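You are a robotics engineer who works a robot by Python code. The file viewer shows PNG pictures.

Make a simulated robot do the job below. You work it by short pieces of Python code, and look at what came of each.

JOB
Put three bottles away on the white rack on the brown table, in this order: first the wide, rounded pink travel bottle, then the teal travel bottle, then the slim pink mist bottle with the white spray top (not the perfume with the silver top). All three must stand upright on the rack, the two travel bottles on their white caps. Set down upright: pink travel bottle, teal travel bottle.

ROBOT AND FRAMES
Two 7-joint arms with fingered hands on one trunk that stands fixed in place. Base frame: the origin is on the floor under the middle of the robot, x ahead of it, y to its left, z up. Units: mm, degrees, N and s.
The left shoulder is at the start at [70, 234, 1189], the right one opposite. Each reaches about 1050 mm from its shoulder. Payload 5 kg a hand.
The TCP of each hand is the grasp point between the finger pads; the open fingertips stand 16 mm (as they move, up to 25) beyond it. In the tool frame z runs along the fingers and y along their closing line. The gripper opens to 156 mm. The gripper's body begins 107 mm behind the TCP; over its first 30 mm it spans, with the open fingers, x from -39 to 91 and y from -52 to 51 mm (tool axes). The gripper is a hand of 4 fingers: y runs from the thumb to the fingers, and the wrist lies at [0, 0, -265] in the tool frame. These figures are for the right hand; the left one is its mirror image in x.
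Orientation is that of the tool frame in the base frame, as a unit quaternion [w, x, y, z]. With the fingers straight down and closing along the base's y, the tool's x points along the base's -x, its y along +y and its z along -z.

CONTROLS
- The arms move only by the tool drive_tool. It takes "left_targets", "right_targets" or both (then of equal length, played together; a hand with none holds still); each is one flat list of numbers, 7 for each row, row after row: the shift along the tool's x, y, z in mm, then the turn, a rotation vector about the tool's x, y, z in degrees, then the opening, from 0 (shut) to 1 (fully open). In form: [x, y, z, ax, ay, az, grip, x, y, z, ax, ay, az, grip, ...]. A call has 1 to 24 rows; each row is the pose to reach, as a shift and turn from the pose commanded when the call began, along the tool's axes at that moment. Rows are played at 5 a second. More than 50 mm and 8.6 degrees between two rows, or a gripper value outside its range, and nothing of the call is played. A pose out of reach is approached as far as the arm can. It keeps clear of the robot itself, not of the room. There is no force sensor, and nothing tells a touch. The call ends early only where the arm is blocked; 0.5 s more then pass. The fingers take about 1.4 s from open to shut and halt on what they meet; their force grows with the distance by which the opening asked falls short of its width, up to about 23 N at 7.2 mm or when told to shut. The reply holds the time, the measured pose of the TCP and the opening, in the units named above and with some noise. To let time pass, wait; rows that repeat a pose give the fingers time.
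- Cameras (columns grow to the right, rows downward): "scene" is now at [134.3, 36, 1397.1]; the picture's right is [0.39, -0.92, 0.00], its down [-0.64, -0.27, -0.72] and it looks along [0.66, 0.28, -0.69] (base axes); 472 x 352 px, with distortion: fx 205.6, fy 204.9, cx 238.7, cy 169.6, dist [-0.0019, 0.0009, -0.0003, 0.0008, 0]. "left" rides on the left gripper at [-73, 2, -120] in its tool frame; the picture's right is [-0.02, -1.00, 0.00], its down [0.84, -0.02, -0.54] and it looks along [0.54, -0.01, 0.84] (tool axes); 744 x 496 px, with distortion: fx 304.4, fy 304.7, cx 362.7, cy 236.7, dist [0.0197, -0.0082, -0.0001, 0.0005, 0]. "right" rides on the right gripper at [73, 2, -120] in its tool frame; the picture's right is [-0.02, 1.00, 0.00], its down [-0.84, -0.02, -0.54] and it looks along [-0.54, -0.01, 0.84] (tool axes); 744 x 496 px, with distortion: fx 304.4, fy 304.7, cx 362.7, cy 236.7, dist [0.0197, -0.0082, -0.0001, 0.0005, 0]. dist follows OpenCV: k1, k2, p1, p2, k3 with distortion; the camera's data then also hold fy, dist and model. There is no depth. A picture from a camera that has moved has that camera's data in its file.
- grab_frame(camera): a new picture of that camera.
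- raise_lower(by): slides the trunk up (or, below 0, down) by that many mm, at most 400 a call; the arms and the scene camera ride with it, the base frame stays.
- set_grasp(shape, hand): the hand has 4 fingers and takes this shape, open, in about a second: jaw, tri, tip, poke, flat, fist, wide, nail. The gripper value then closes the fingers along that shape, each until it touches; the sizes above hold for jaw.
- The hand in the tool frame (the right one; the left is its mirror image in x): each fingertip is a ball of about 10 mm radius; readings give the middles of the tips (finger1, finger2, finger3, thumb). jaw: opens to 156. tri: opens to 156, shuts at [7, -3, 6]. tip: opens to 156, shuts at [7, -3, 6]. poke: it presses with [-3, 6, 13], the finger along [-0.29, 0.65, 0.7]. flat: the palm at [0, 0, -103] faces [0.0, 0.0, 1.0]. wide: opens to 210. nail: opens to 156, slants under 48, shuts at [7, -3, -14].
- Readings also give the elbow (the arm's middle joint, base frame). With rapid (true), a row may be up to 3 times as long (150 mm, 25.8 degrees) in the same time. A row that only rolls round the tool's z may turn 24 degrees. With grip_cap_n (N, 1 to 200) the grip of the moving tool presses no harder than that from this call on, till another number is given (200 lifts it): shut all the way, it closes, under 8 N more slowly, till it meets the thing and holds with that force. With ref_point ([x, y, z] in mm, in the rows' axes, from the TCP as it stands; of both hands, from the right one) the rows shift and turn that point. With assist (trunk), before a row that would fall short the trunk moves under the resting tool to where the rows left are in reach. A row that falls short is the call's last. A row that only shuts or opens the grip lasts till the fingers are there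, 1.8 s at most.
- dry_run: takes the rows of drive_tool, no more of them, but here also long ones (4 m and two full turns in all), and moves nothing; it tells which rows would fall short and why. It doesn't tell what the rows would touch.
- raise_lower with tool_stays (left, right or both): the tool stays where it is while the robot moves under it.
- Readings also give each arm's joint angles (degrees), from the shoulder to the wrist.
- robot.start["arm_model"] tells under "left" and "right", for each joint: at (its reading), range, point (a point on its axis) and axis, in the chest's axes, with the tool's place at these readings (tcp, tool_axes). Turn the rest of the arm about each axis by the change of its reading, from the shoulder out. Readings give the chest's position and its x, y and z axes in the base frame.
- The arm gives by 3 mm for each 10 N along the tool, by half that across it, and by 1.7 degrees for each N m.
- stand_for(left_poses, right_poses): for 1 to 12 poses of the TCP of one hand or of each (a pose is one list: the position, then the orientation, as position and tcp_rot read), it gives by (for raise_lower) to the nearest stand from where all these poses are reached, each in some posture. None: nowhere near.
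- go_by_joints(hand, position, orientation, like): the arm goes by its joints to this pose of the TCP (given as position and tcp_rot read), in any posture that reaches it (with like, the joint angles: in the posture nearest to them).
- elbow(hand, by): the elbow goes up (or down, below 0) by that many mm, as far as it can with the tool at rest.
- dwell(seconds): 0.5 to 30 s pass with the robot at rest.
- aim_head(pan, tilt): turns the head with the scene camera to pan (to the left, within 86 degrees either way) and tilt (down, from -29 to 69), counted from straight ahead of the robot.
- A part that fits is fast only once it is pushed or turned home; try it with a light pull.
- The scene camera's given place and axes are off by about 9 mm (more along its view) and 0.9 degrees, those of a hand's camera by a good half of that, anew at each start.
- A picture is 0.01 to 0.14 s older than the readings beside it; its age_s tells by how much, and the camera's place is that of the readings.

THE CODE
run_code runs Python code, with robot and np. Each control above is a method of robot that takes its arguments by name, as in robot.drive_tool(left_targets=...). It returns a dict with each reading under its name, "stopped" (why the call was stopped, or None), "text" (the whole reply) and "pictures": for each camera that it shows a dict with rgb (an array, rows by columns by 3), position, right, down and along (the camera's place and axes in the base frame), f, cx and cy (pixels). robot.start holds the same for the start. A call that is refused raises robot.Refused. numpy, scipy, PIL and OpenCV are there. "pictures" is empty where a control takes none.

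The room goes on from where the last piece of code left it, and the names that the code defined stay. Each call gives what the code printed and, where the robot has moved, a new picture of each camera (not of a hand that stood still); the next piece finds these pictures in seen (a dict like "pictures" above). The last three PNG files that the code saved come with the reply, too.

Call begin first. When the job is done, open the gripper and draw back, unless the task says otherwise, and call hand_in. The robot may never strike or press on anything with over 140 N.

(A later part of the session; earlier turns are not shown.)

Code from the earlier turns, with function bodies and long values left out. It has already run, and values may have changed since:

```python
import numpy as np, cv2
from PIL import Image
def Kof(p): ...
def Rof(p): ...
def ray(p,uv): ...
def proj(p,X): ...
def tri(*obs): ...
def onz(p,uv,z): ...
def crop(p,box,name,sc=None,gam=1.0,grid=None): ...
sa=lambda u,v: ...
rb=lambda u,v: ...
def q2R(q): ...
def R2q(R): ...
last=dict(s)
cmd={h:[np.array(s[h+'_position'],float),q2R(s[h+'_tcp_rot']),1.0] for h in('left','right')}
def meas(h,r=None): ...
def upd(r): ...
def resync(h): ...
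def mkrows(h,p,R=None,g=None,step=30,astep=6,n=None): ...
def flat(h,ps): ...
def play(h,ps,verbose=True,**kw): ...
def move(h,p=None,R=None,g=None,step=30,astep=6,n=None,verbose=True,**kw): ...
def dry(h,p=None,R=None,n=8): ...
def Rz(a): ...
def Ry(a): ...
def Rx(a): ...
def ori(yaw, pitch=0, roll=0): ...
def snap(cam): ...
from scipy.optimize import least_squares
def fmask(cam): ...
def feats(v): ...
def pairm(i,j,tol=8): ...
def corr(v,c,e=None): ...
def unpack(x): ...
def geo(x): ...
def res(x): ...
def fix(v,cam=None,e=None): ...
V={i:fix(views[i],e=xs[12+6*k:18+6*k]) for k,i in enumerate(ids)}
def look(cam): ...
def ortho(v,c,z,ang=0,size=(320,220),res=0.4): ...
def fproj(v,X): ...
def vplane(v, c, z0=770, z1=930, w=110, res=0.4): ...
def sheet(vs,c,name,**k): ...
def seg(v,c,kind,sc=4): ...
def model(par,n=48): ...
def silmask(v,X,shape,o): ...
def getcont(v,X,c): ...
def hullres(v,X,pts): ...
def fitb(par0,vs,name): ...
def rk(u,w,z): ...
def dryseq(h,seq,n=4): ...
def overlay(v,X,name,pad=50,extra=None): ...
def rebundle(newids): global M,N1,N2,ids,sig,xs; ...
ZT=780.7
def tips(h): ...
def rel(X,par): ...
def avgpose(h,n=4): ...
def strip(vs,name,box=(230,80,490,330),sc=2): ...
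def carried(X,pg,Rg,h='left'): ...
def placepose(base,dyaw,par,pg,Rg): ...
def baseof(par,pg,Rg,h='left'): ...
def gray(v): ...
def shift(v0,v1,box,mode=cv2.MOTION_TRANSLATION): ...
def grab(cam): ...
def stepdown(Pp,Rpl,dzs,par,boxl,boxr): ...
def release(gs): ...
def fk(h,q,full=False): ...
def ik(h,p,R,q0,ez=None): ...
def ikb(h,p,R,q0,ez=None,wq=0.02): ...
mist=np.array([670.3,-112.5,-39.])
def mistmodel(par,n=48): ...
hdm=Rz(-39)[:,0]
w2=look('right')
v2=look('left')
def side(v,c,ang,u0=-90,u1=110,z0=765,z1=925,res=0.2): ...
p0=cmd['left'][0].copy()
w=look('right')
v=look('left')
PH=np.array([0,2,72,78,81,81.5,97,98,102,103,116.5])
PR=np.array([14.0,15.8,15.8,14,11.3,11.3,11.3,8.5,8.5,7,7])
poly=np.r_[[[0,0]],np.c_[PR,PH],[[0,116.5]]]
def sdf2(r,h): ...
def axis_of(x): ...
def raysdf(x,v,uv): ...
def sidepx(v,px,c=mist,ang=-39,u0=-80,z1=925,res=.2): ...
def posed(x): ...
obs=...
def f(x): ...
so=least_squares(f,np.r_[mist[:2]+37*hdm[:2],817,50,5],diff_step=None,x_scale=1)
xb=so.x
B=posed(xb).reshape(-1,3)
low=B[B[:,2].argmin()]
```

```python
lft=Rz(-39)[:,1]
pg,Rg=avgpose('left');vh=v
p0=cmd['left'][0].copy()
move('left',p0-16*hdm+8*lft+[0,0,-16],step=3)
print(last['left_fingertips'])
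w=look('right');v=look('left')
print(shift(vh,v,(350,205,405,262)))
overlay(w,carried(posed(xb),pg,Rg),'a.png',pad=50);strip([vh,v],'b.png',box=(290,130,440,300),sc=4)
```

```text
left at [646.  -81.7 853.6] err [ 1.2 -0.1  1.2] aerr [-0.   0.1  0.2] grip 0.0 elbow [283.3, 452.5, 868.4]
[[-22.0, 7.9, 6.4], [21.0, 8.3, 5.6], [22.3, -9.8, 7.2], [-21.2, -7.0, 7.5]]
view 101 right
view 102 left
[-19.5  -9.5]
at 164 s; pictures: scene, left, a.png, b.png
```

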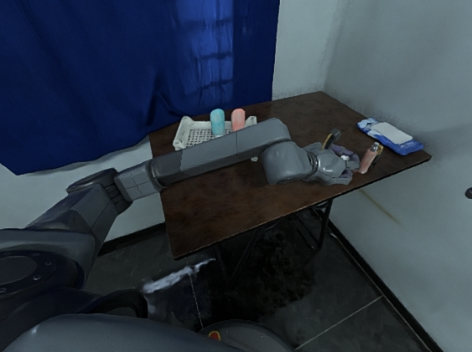

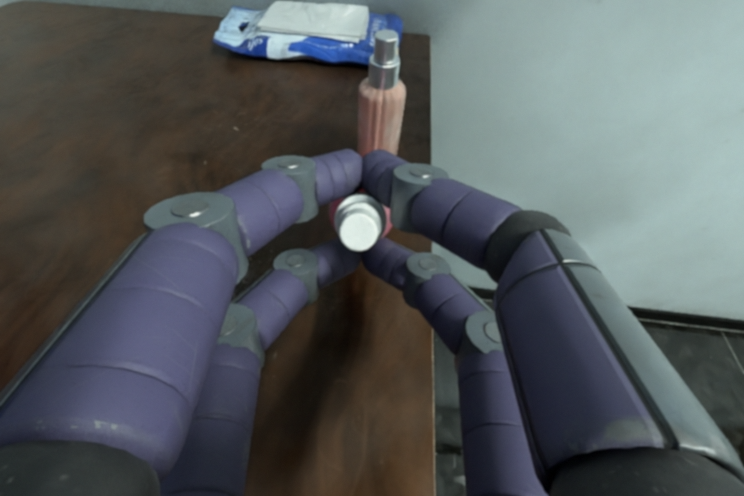

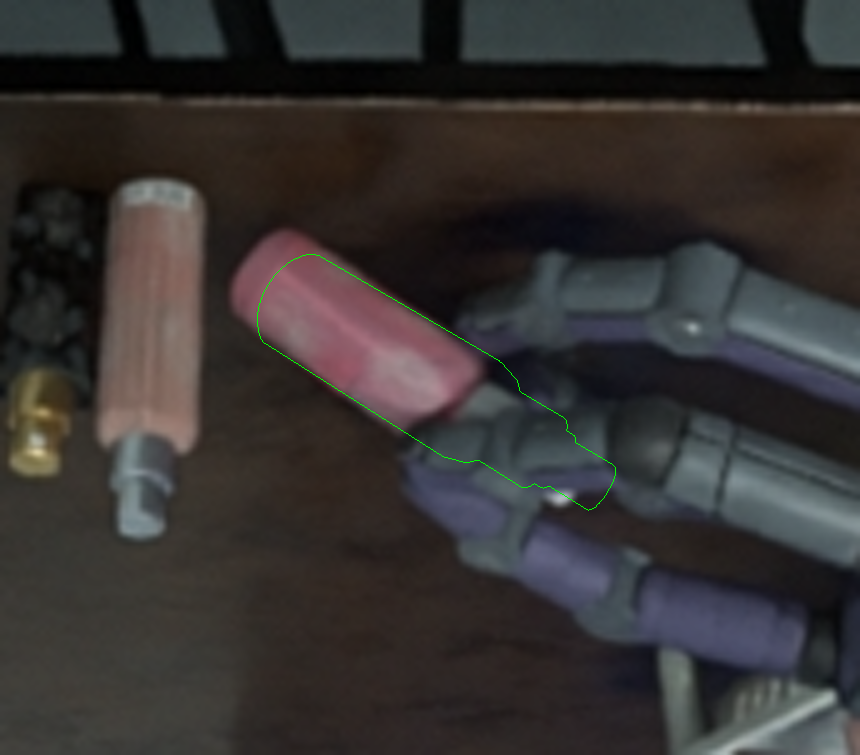

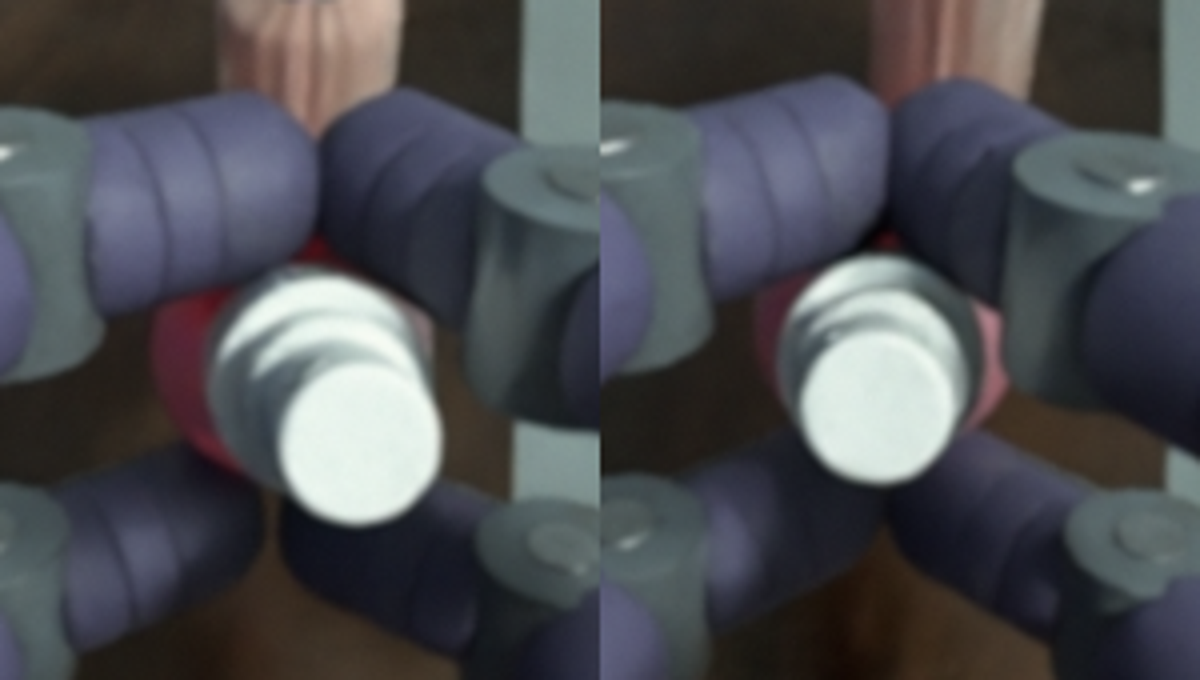

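```python
Image.fromarray(side(w,mist,-39,u0=-80,u1=120)).save('a.png')
crop(v,(310,160,410,280),'b.png',sc=8,grid=10)
crop(w,(310,180,440,290),'c.png',sc=9,grid=10,gam=.7)
```

```text
at 164 s; pictures: a.png, b.png, c.png
```

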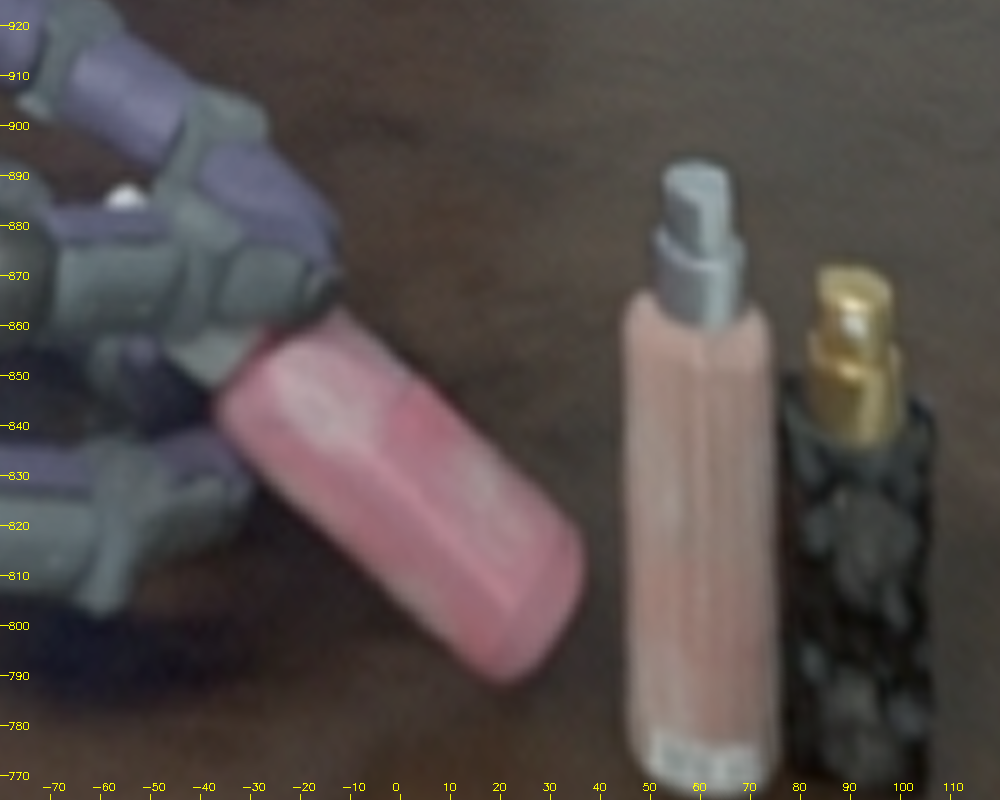

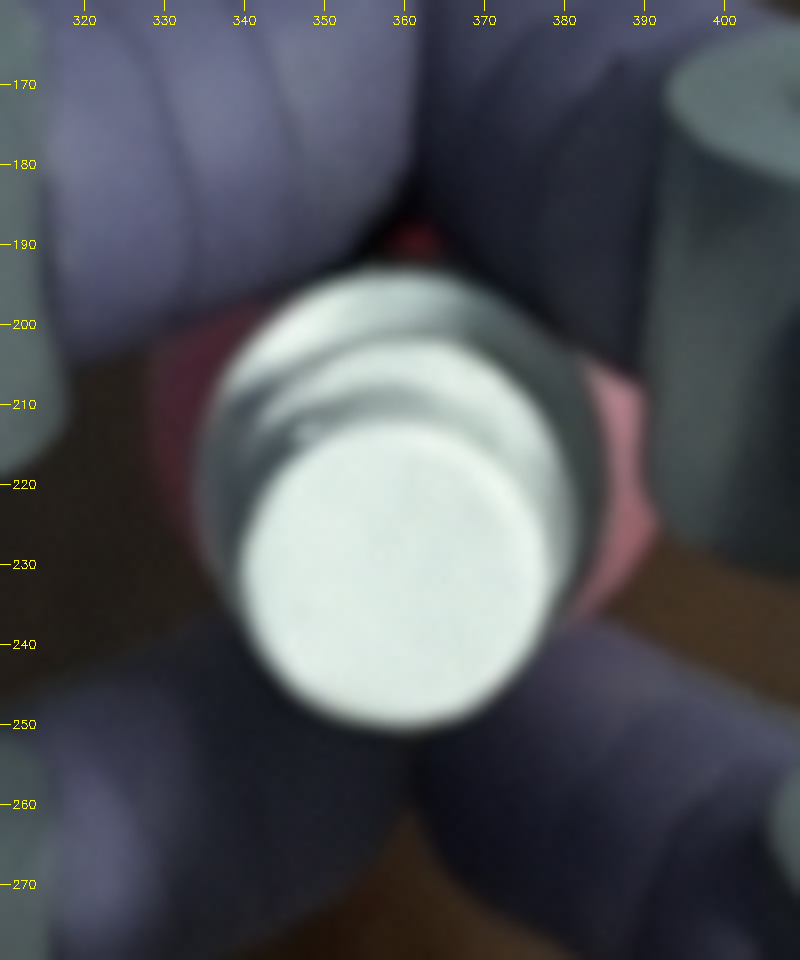

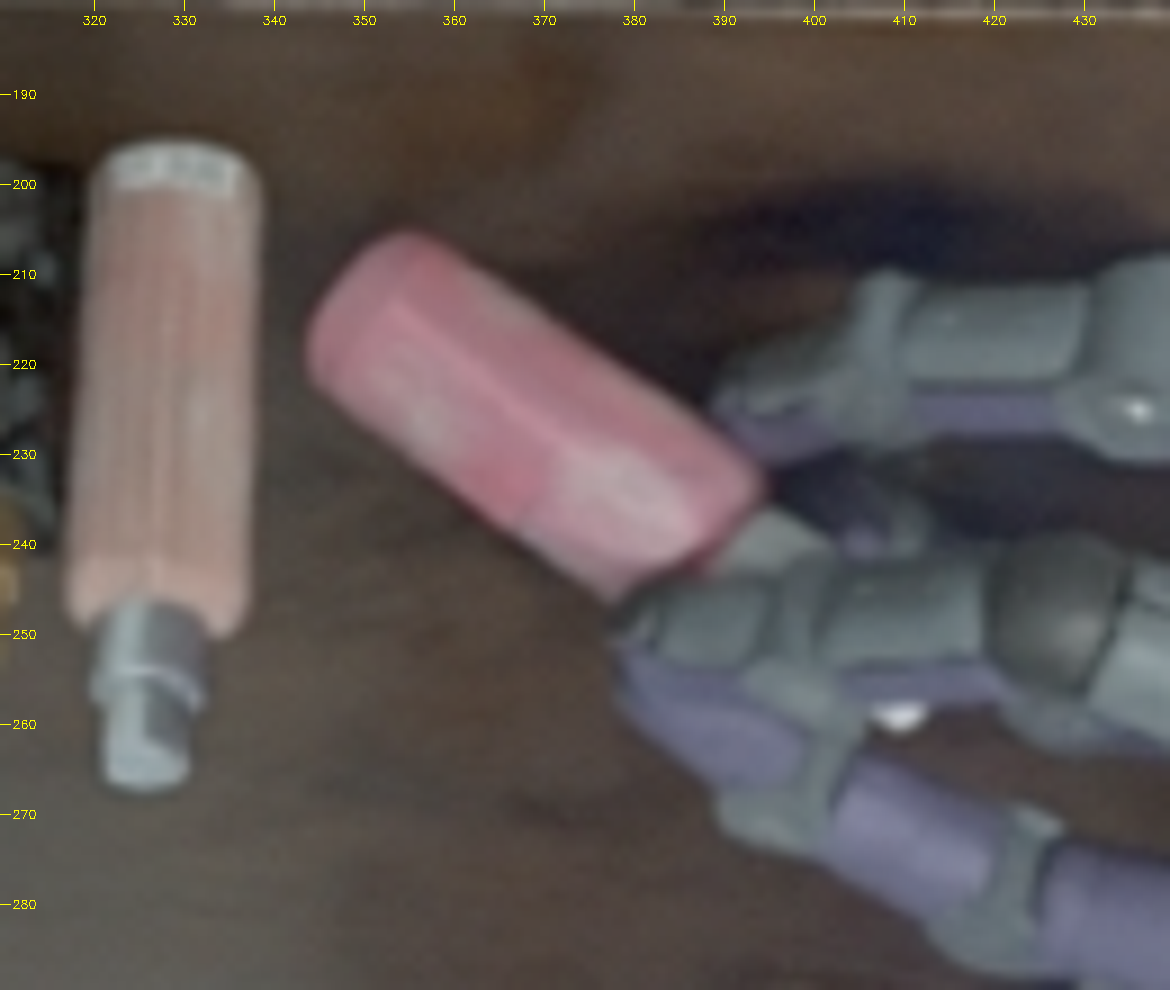

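```python
def fitmist(obs,x0,pts=()):
    def f(x):
        r=[raysdf(x,a,b) for a,b in obs]
        for vv,h,uv in pts: r+=list((fproj(vv,(x[:3]+h*axis_of(x)[:,2])[None])[0]-uv)*.5)
        return np.array(r)
    so=least_squares(f,x0);x=so.x;B=posed(x).reshape(-1,3);low=B[B[:,2].argmin()]
    print('pose',x,'res',so.fun);print('lowest',low,rel(low,mist));print('tips in bottle frame',(tips('left')-x[:3])@axis_of(x))
    return x,low
obs=[(w,sidepx(w,p)) for p in[(345,312),(450,405),(560,505),(225,425),(340,535),(460,655),(505,686),(552,645),(584,570),(128,185)]]+[(v,(327.5,212)),(v,(391.5,222)),(v,(333.5,220)),(v,(385.5,219))]
xb,low=fitmist(obs,xb+[-8,10,-20,0,-5],[(v,116.5,(359,231))])
overlay(w,posed(xb),'a.png',pad=40);
```

```text
pose [ 696.3 -126.3  800.5   48.6   -1.2] res [ 0.1  0.3  0.1 -0.9 -0.5  1.1  1.1 -0.5 -0.4  0.3  0.4  0.7 -1.4 -2.6 -0.7 -1. ]
lowest [ 687.  -118.7  789.9] [16.9  5.7  9.2]
tips in bottle frame [[ 18.4   9.2  86.9]
 [-22.4   9.8  73.5]
 [-23.1  -8.3  71.1]
 [ 18.1  -5.7  85.3]]
at 164 s; pictures: a.png
```

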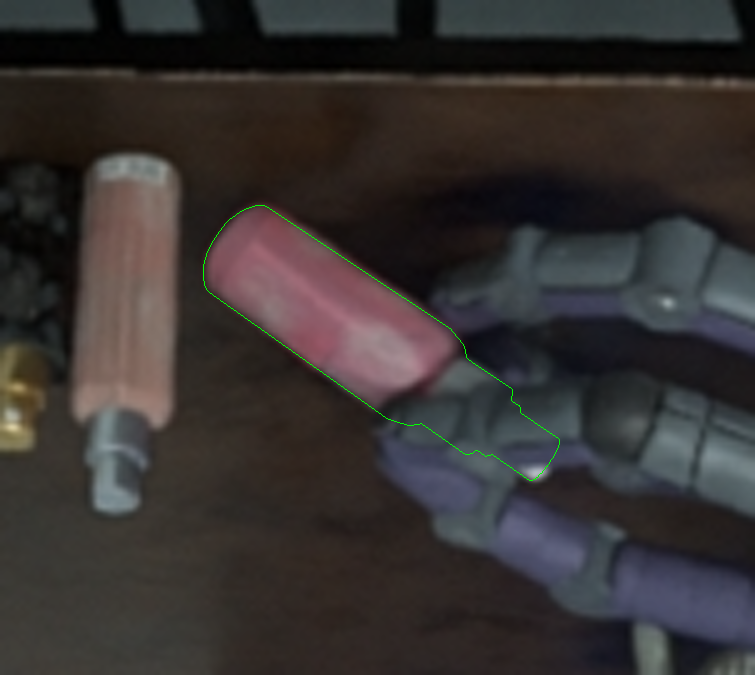

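```python
pg,Rg=avgpose('left');vh=v
for d in[(-9,8,-6),(-8,16,0),(-8,18,0)]:
    p0=cmd['left'][0].copy()
    move('left',p0+d[0]*hdm+d[1]*lft+[0,0,d[2]],step=2.5)
    v=grab('left');sh=shift(vh,v,(335,200,385,255));print(sh,last['left_fingertips'])
    if not np.linalg.norm(sh)<2.0: break
w=look('right')
overlay(w,carried(posed(xb),pg,Rg),'a.png',pad=50);strip([vh,v],'b.png',box=(290,130,440,300),sc=4)
```

```text
left at [643.9 -70.3 846.4] err [ 1.  -0.6 -0. ] aerr [-0.1  0.1  0.1] grip 0.0 elbow [276.5, 464.7, 872.1]
[-0.3  5.4] [[-21.8, 5.7, 7.1], [21.0, 8.3, 5.6], [21.6, -6.2, 5.6], [-23.3, -6.4, 5.3]]
view 104 right
at 166 s; pictures: scene, left, a.png, b.png
```

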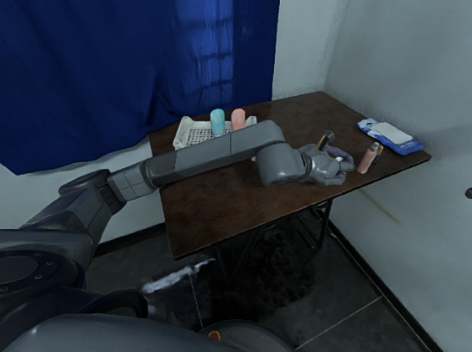

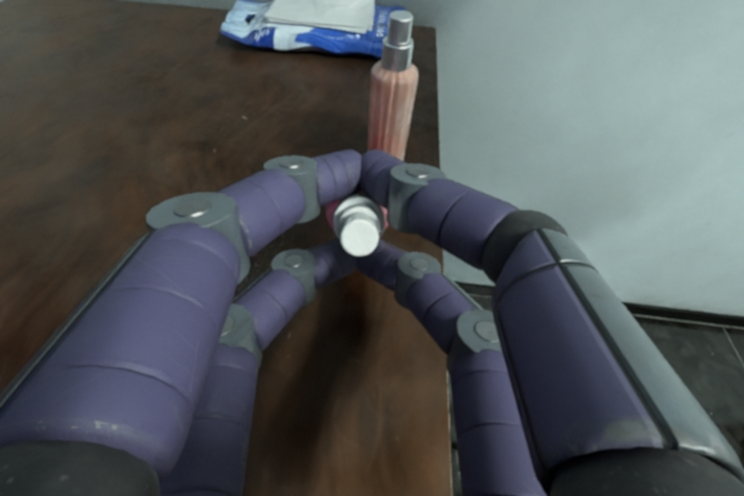

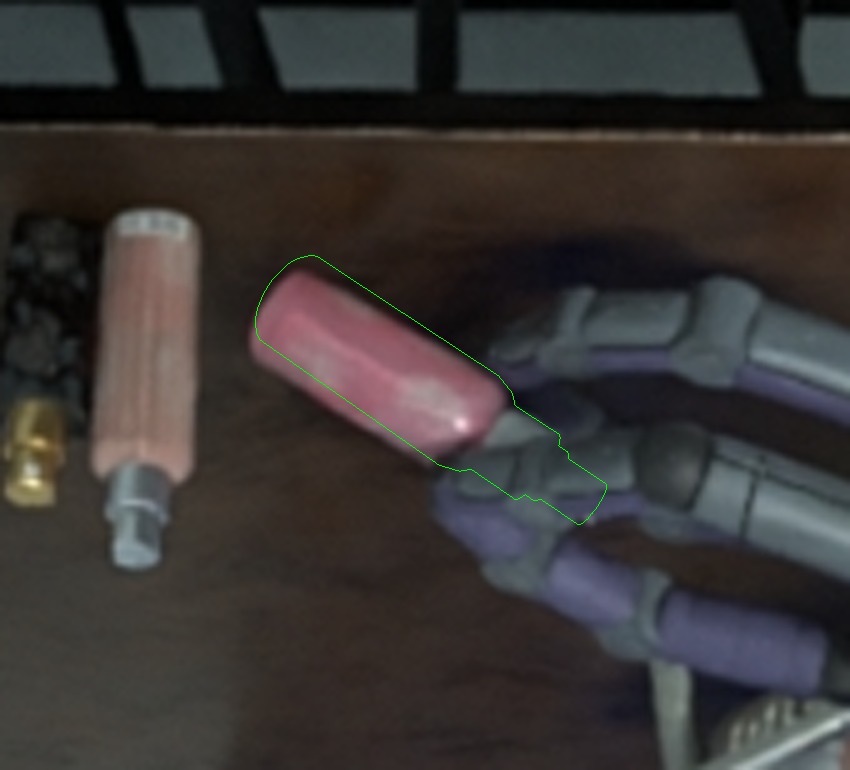

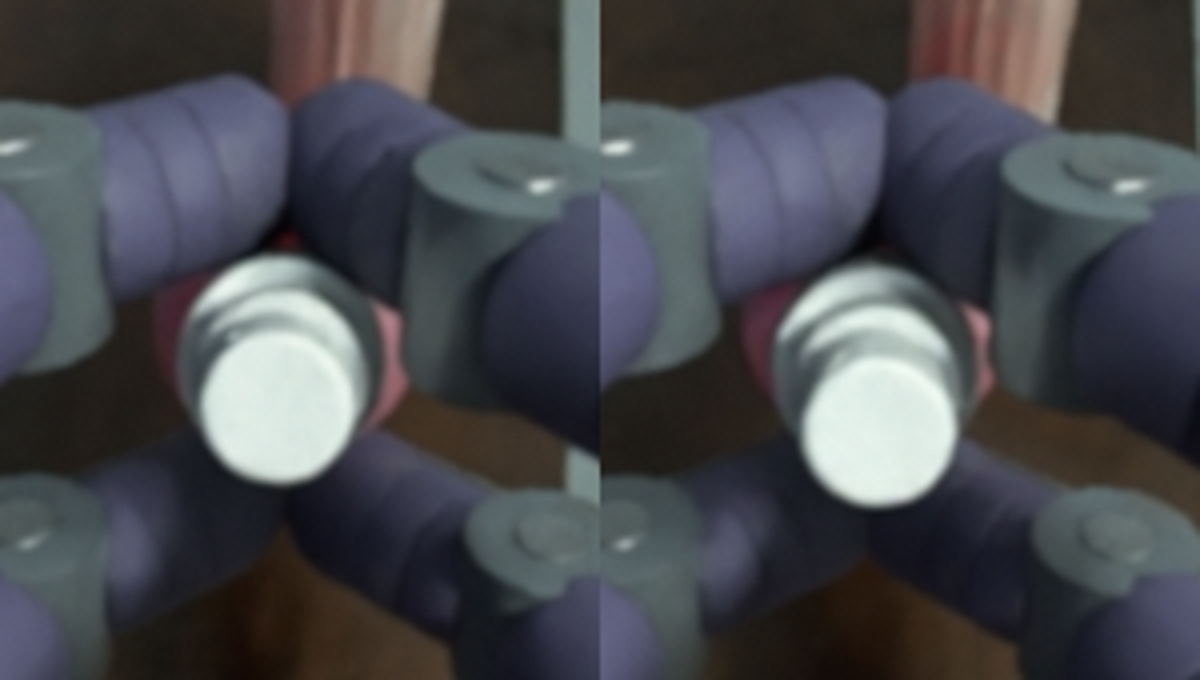

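```python
def redcontour(v,x,hmax=66):
    # outline points of the pink body near the predicted outline
    X=posed(x);uv=fproj(v,X.reshape(-1,3));x0,y0=uv.min(0).astype(int)-12;x1,y1=uv.max(0).astype(int)+12;sc=5
    im=cv2.resize(v['rgb'][y0:y1,x0:x1],None,fx=sc,fy=sc,interpolation=cv2.INTER_CUBIC)
    return im,(x0,y0,sc)
Image.fromarray(side(w,mist,-39,u0=-80,u1=120)).save('a.png')
crop(v,(310,160,410,280),'b.png',sc=8,grid=10)
sc_=snap('scene');crop(sc_,(290,120,400,210),'c.png',sc=10,gam=.7)
```

```text
at 166 s; pictures: a.png, b.png, c.png
```

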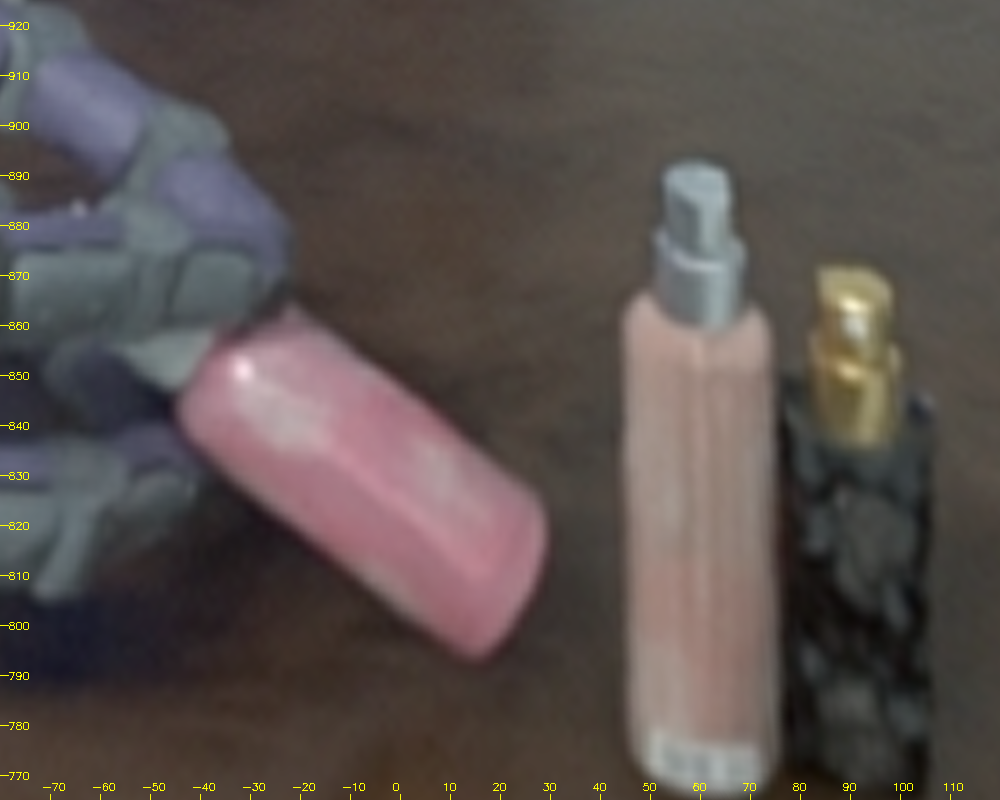

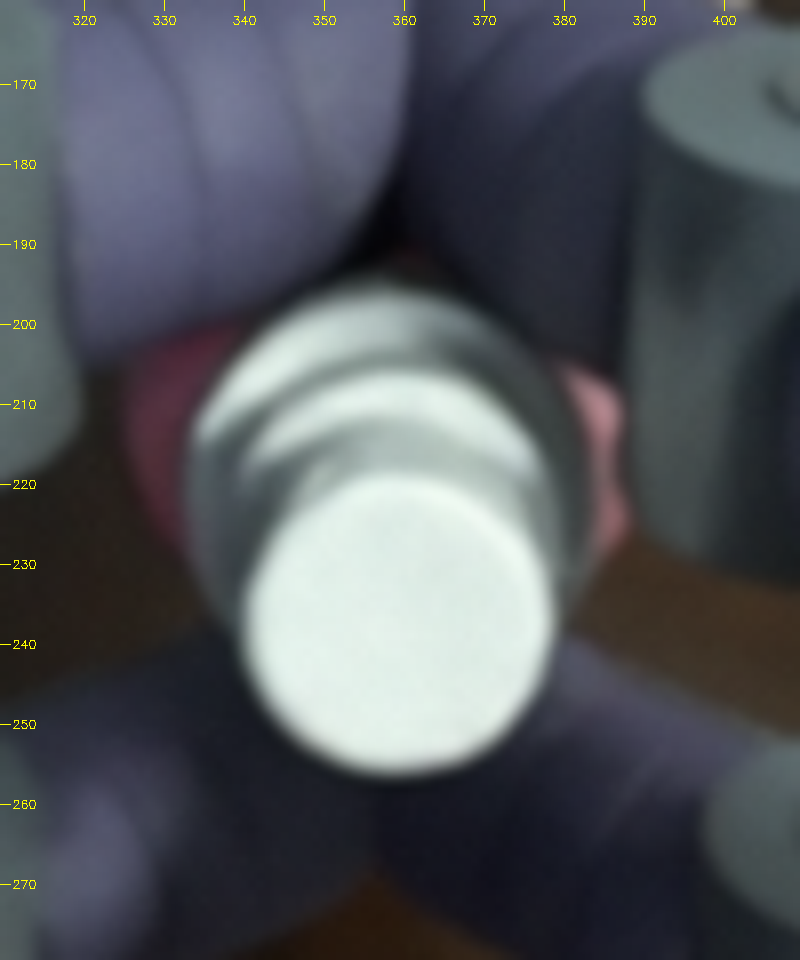

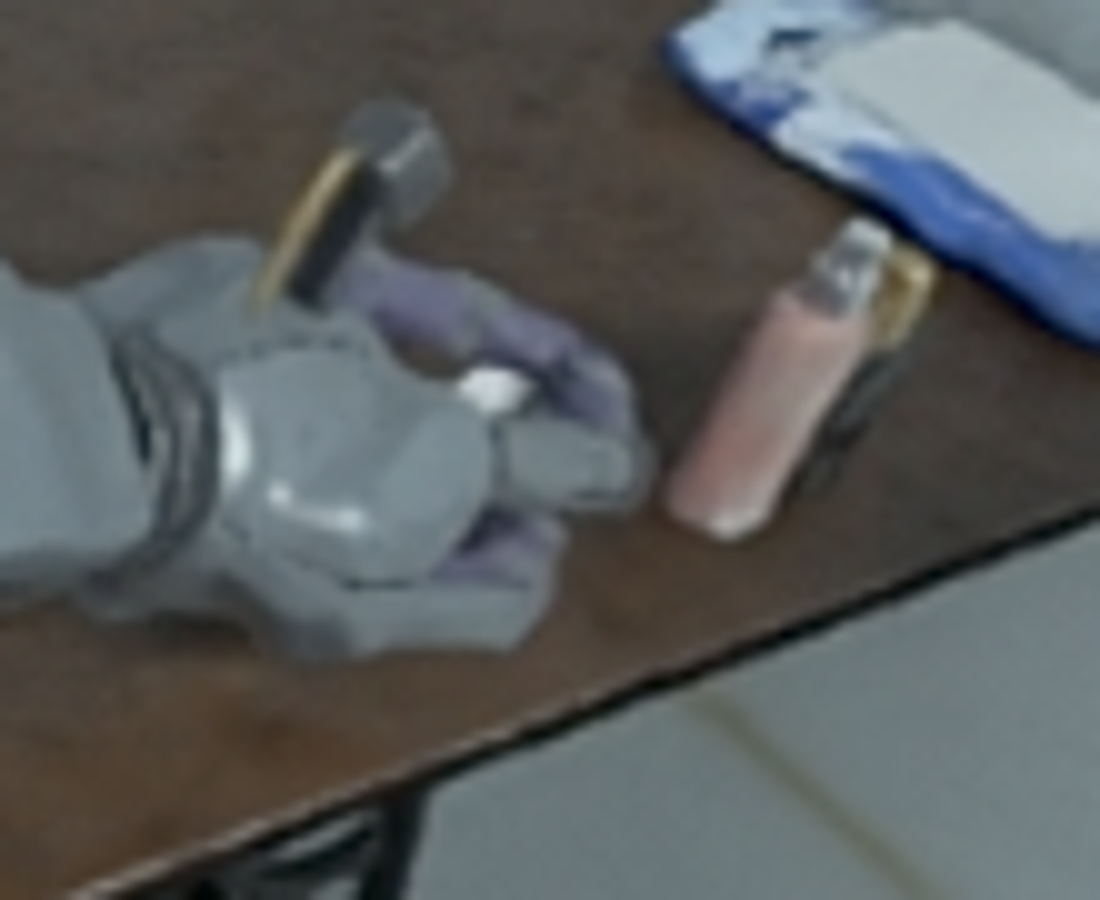

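```python
obs=[(w,sidepx(w,p)) for p in[(300,315),(420,402),(520,480),(190,435),(310,535),(430,632),(475,660),(520,612),(547,535),(80,205)]]+[(v,(325,212)),(v,(388.5,222)),(v,(332.5,222)),(v,(383.5,221))]
xb,low=fitmist(obs,xb+[-2,10,-3,3,1],[(v,116.5,(359.3,237.5))])
overlay(w,posed(xb),'a.png',pad=40);
```

```text
pose [ 698.2 -114.4  798.    52.3    0.6] res [-0.3  0.5  0.2 -1.  -0.1  0.6  1.  -0.5 -0.1  0.3  0.7  0.6 -1.2 -1.8 -0.5 -0.8]
lowest [ 689.5 -107.3  786.7] [11.7 16.1  6. ]
tips in bottle frame [[ 18.4   6.6  84. ]
 [-23.2   9.   73.8]
 [-23.7  -5.5  73.8]
 [ 19.4  -5.5  86.2]]
at 166 s; pictures: a.png
```

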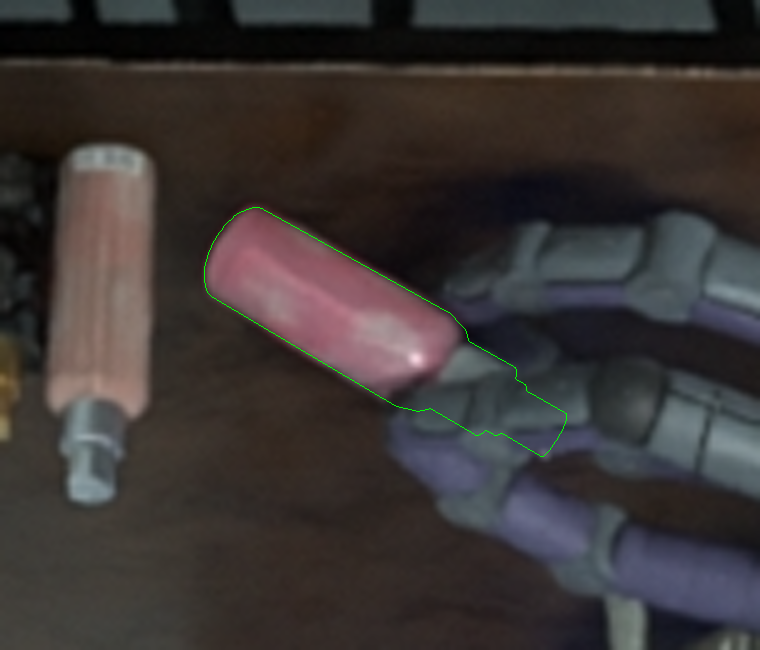

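```python
pg,Rg=avgpose('left');vh=v
for d in[(-8,16,-1.5),(-8,18,0)]:
    p0=cmd['left'][0].copy()
    move('left',p0+d[0]*hdm+d[1]*lft+[0,0,d[2]],step=3)
    v=grab('left');sh=shift(vh,v,(335,200,385,260));print(sh,last['left_fingertips'])
    if not np.linalg.norm(sh)<2.5: break
w=look('right')
overlay(w,carried(posed(xb),pg,Rg),'a.png',pad=50);strip([vh,v],'b.png',box=(290,130,440,300),sc=4)
```

```text
left at [646.1 -52.8 844.7] err [-0.6 -0.6 -0.2] aerr [-0.   0.1  0.2] grip 0.0 elbow [268.7, 477.7, 881.5]
[0.2 1.6] [[-22.1, 6.4, 7.0], [21.0, 8.3, 5.6], [21.6, -6.2, 5.6], [-23.1, -5.4, 6.2]]
left at [651.2 -34.4 846.4] err [-0.6 -1.2  1.5] aerr [-0.1  0.1  0.1] grip 0.0 elbow [259.5, 492.4, 887.1]
[-1.2  2.5] [[-22.1, 6.4, 7.0], [22.5, 7.9, 5.7], [21.6, -6.2, 5.6], [-22.2, -5.8, 5.9]]
view 108 right
at 170 s; pictures: scene, left, a.png, b.png
```

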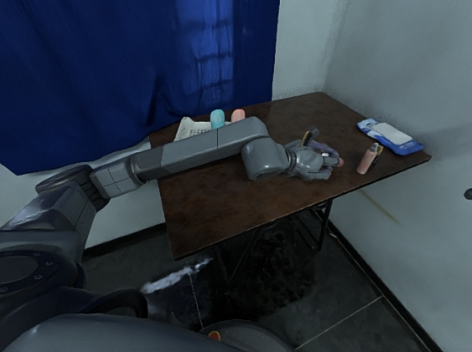

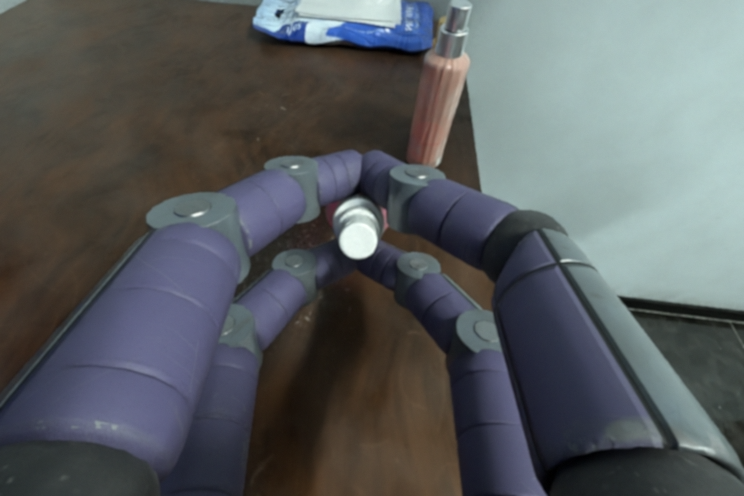

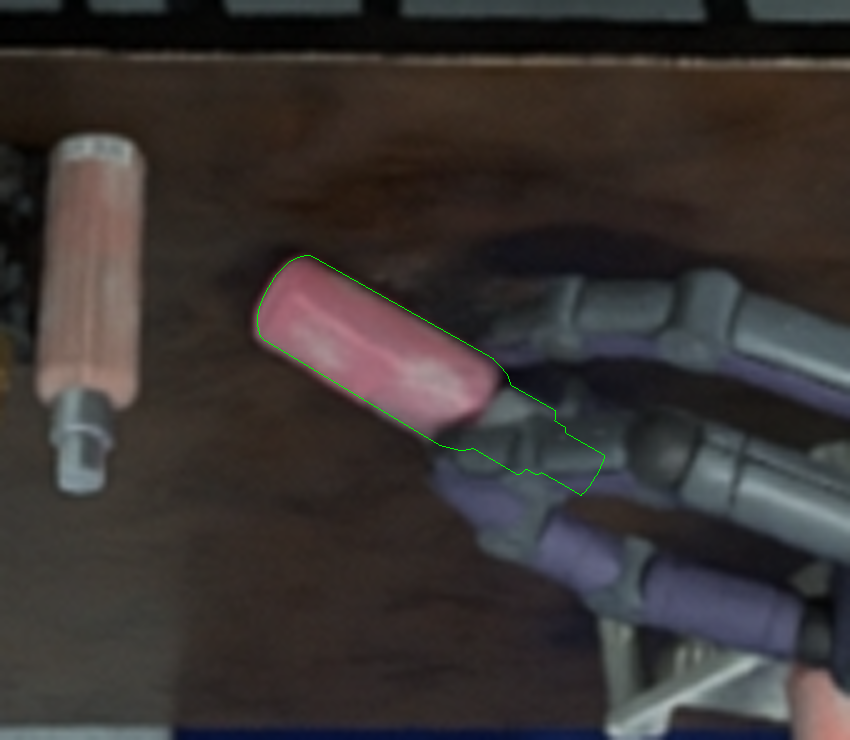

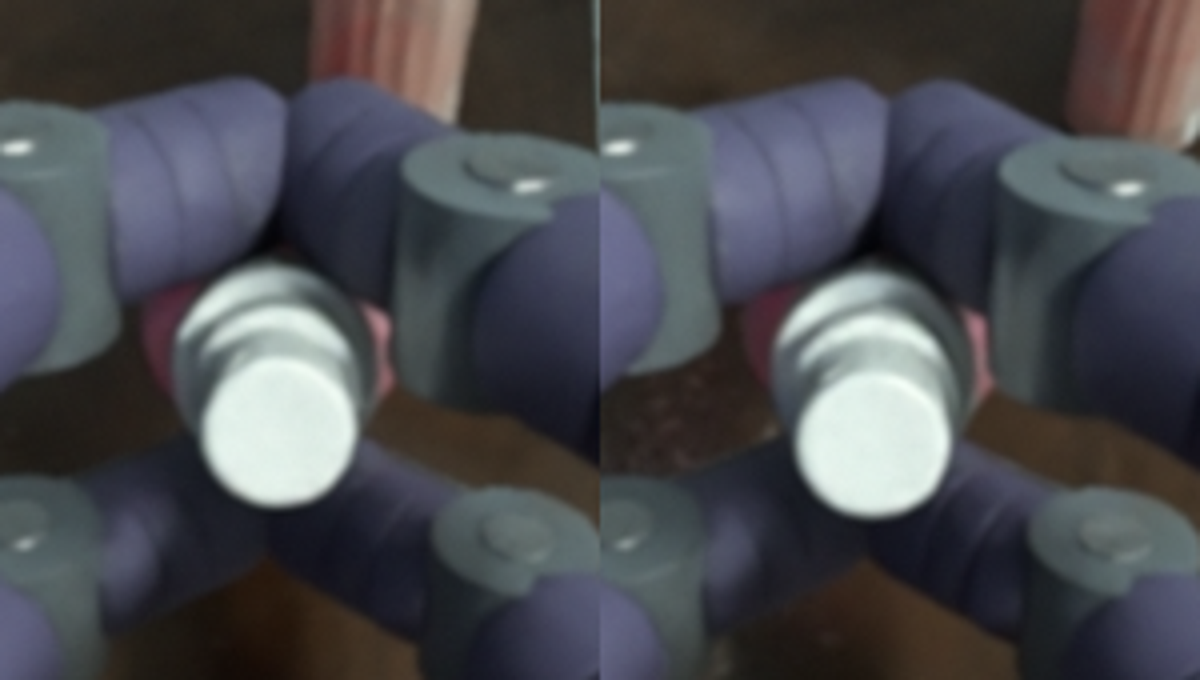

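```python
p1,R1=avgpose('left')
T=R1@Rg.T
Ab=T@axis_of(xb)[:,2];cb=T@(xb[:3]-pg)+p1
tilt0=np.degrees(np.arccos(Ab[2]))+1.0
piv=cb+T@axis_of(xb)@np.array([-14.7,0,0.5])+[0,0,1.3]
print(tilt0,piv,piv[2]-ZT)
pivT=R1.T@(piv-p1)        # pivot in tool frame
PIV=np.r_[piv[:2],ZT-0.8]
def pivpose(a):
    R=ori(-39,68-a);return PIV-R@pivT,R
print(dryseq('left',[pivpose(a) for a in np.linspace(0,tilt0,7)],n=2))
move('left',*pivpose(0),step=1.5)
v=grab('left');print(shift(vh,v,(335,200,385,260)))
def pivot(a0,a1,da=1.5):
    n=int(np.ceil(abs(a1-a0)/da));return play('left',[pivpose(a)+(0.0,) for a in np.linspace(a0,a1,n+1)[1:]])
pivot(0,12)
v=grab('left');print(shift(vh,v,(335,200,385,260)),last['left_joint angles'])
w=look('right')
overlay(w,carried(posed(xb),pg,Rg),'a.png',pad=50,extra=PIV);strip([vh,v],'b.png',box=(290,130,440,300),sc=4)
```

```text
53.31137942380335 [698.2 -72.6 788. ] 7.2580369779457214
every row is in reach
left fingertips at the last pose, as now bent (base frame): [[728.0, -89.0, 864.0], [696.0, -61.0, 853.0], [687.0, -72.0, 853.0], [721.0, -98.0, 864.0]]
left at [650.9 -35.8 838.8] err [-0.3 -1.4  0.5] aerr [-0.1  0.1  0.1] grip 0.0 elbow [254.8, 488.3, 888.4]
[-2.3  1.2]
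left at [661.2 -44.  850.7] err [-0.4 -1.1  1. ] aerr [-0.1  0.   0.2] grip 0.0 elbow [303.4, 461.7, 903.5]
[-2.9  1.4] [55.2, 45.0, -54.5, 113.8, -128.7, 54.6, -67.0]
view 111 right
at 174 s; pictures: scene, left, a.png, b.png
```

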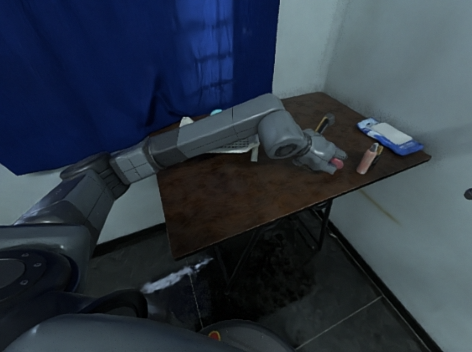

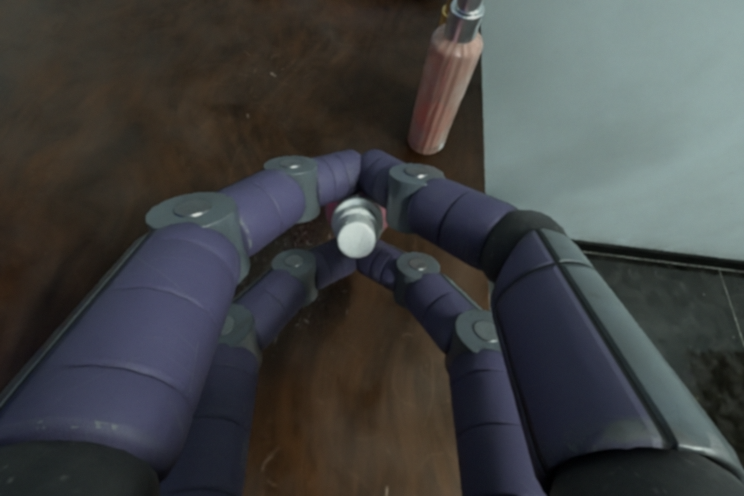

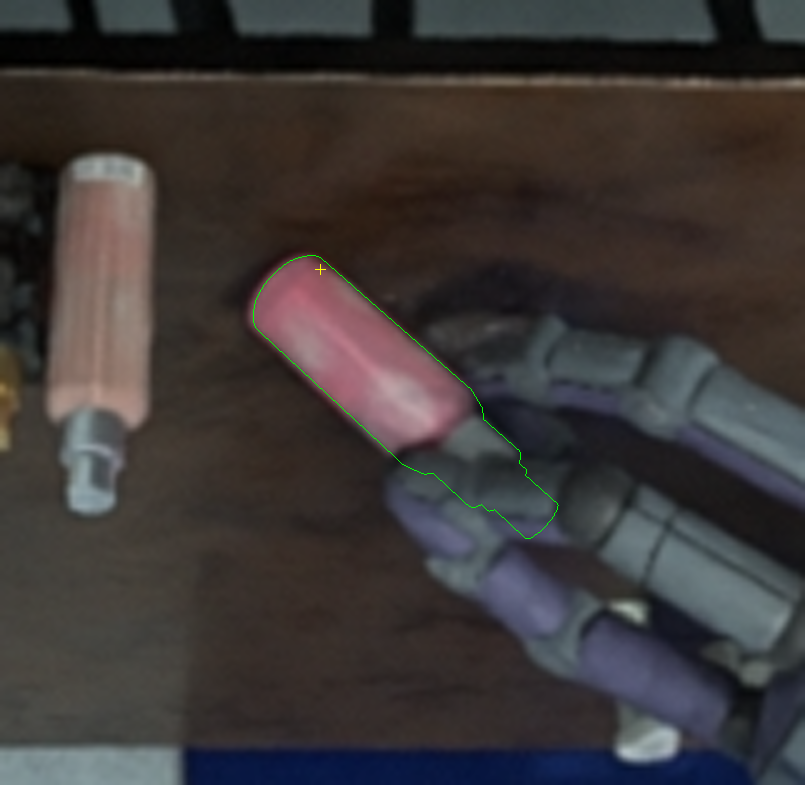

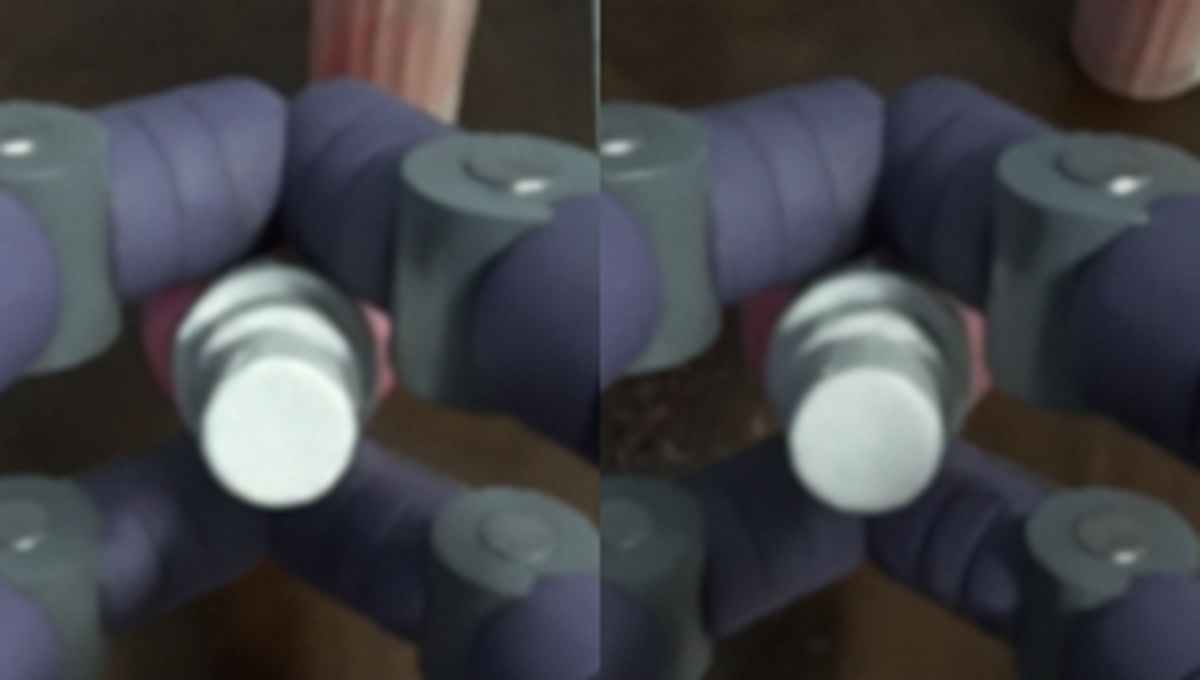

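```python
vh2=v
PIV[2]-=2.0
move('left',*pivpose(12),n=2)
v=grab('left');print(shift(vh2,v,(335,200,385,260)));v3=v
pivot(12,26)
v=grab('left');print(shift(vh2,v,(335,200,385,260)),last['left_joint angles'])
w=look('right')
overlay(w,carried(posed(xb),pg,Rg),'a.png',pad=50,extra=PIV);strip([vh2,v3,v],'b.png',box=(300,140,420,290),sc=4)
```

```text
left at [662.4 -43.7 848.9] err [ 0.8 -0.8  1.2] aerr [-0.2 -0.1  0.2] grip 0.0 elbow [299.3, 464.2, 902.3]
[-0.6  2.3]
left at [675.4 -55.1 857.8] err [-0.4 -0.7  0.8] aerr [-0.2 -0.2  0.2] grip 0.0 elbow [350.8, 414.7, 926.9]
[-0.2  4.7] [64.3, 35.8, -56.5, 102.7, -120.6, 70.6, -71.5]
view 114 right
at 177 s; pictures: scene, left, a.png, b.png
```

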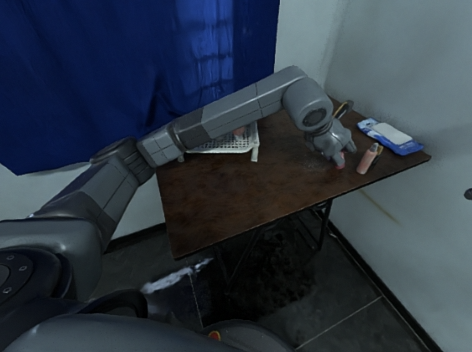

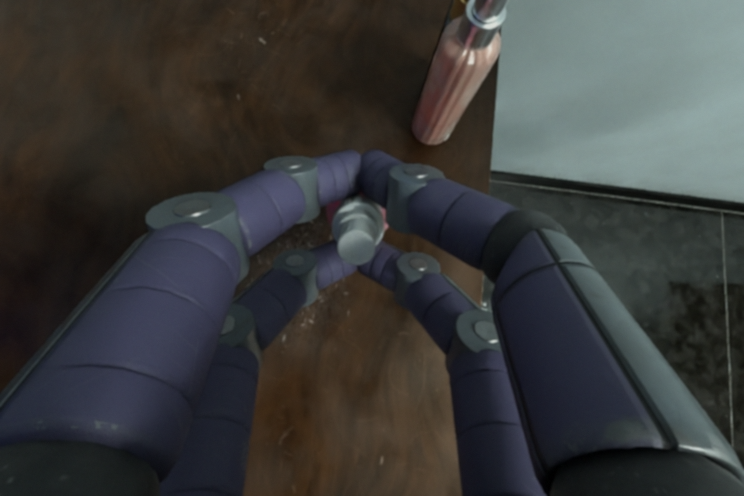

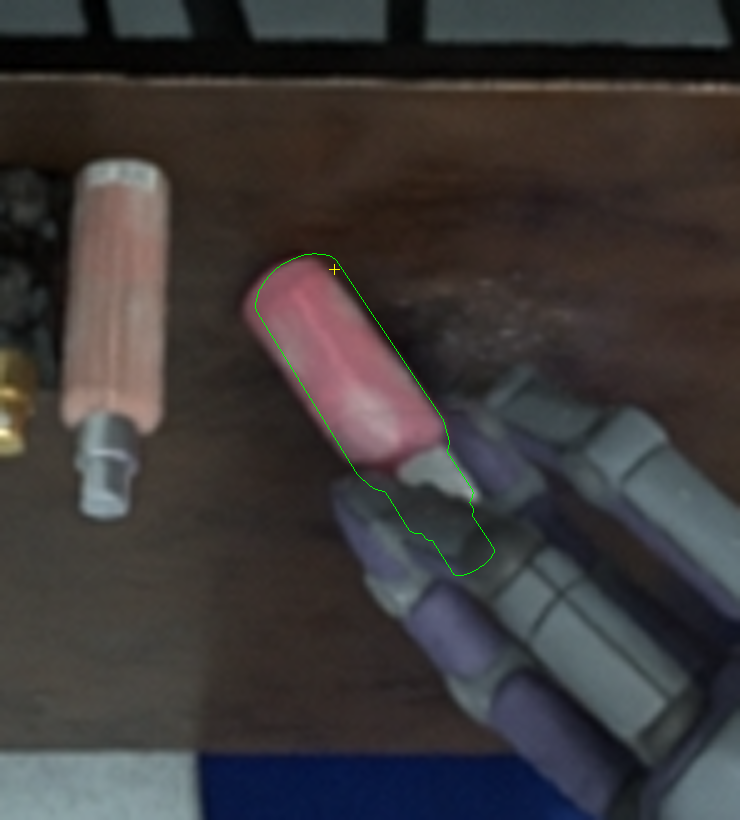

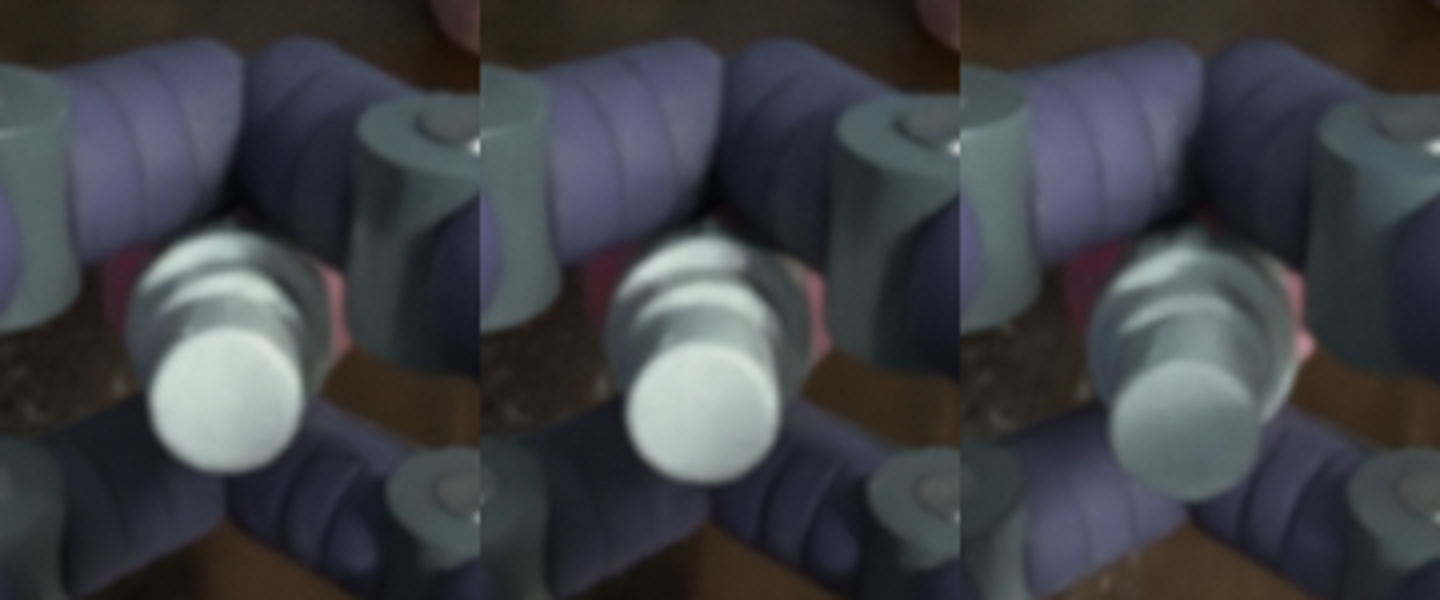

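```python
def pivot2(a0,a1,dP,da=1.5):
    global PIV
    n=int(np.ceil(abs(a1-a0)/da));P0=PIV.copy();ps=[]
    for t in np.linspace(0,1,n+1)[1:]:
        PIV=P0+t*np.array(dP);ps.append(pivpose(a0+(a1-a0)*t)+(0.0,))
    return play('left',ps)
pivot2(26,41,3*hdm+[0,0,0.5])
v=grab('left');print(last['left_joint angles'])
w=look('right')
Image.fromarray(side(w,mist[:2]+50*lft[:2],-39,u0=-80,u1=120)).save('a.png');strip([vh2,v],'b.png',box=(300,140,420,290),sc=4)
```

```text
left at [695.2 -70.1 863.6] err [ 0.4 -0.3  1.3] aerr [-0.1  0.1 -0.1] grip 0.0 elbow [393.4, 352.9, 961.3]
[73.4, 23.8, -59.4, 85.2, -115.0, 85.2, -76.3]
view 116 right
at 180 s; pictures: scene, left, a.png, b.png
```

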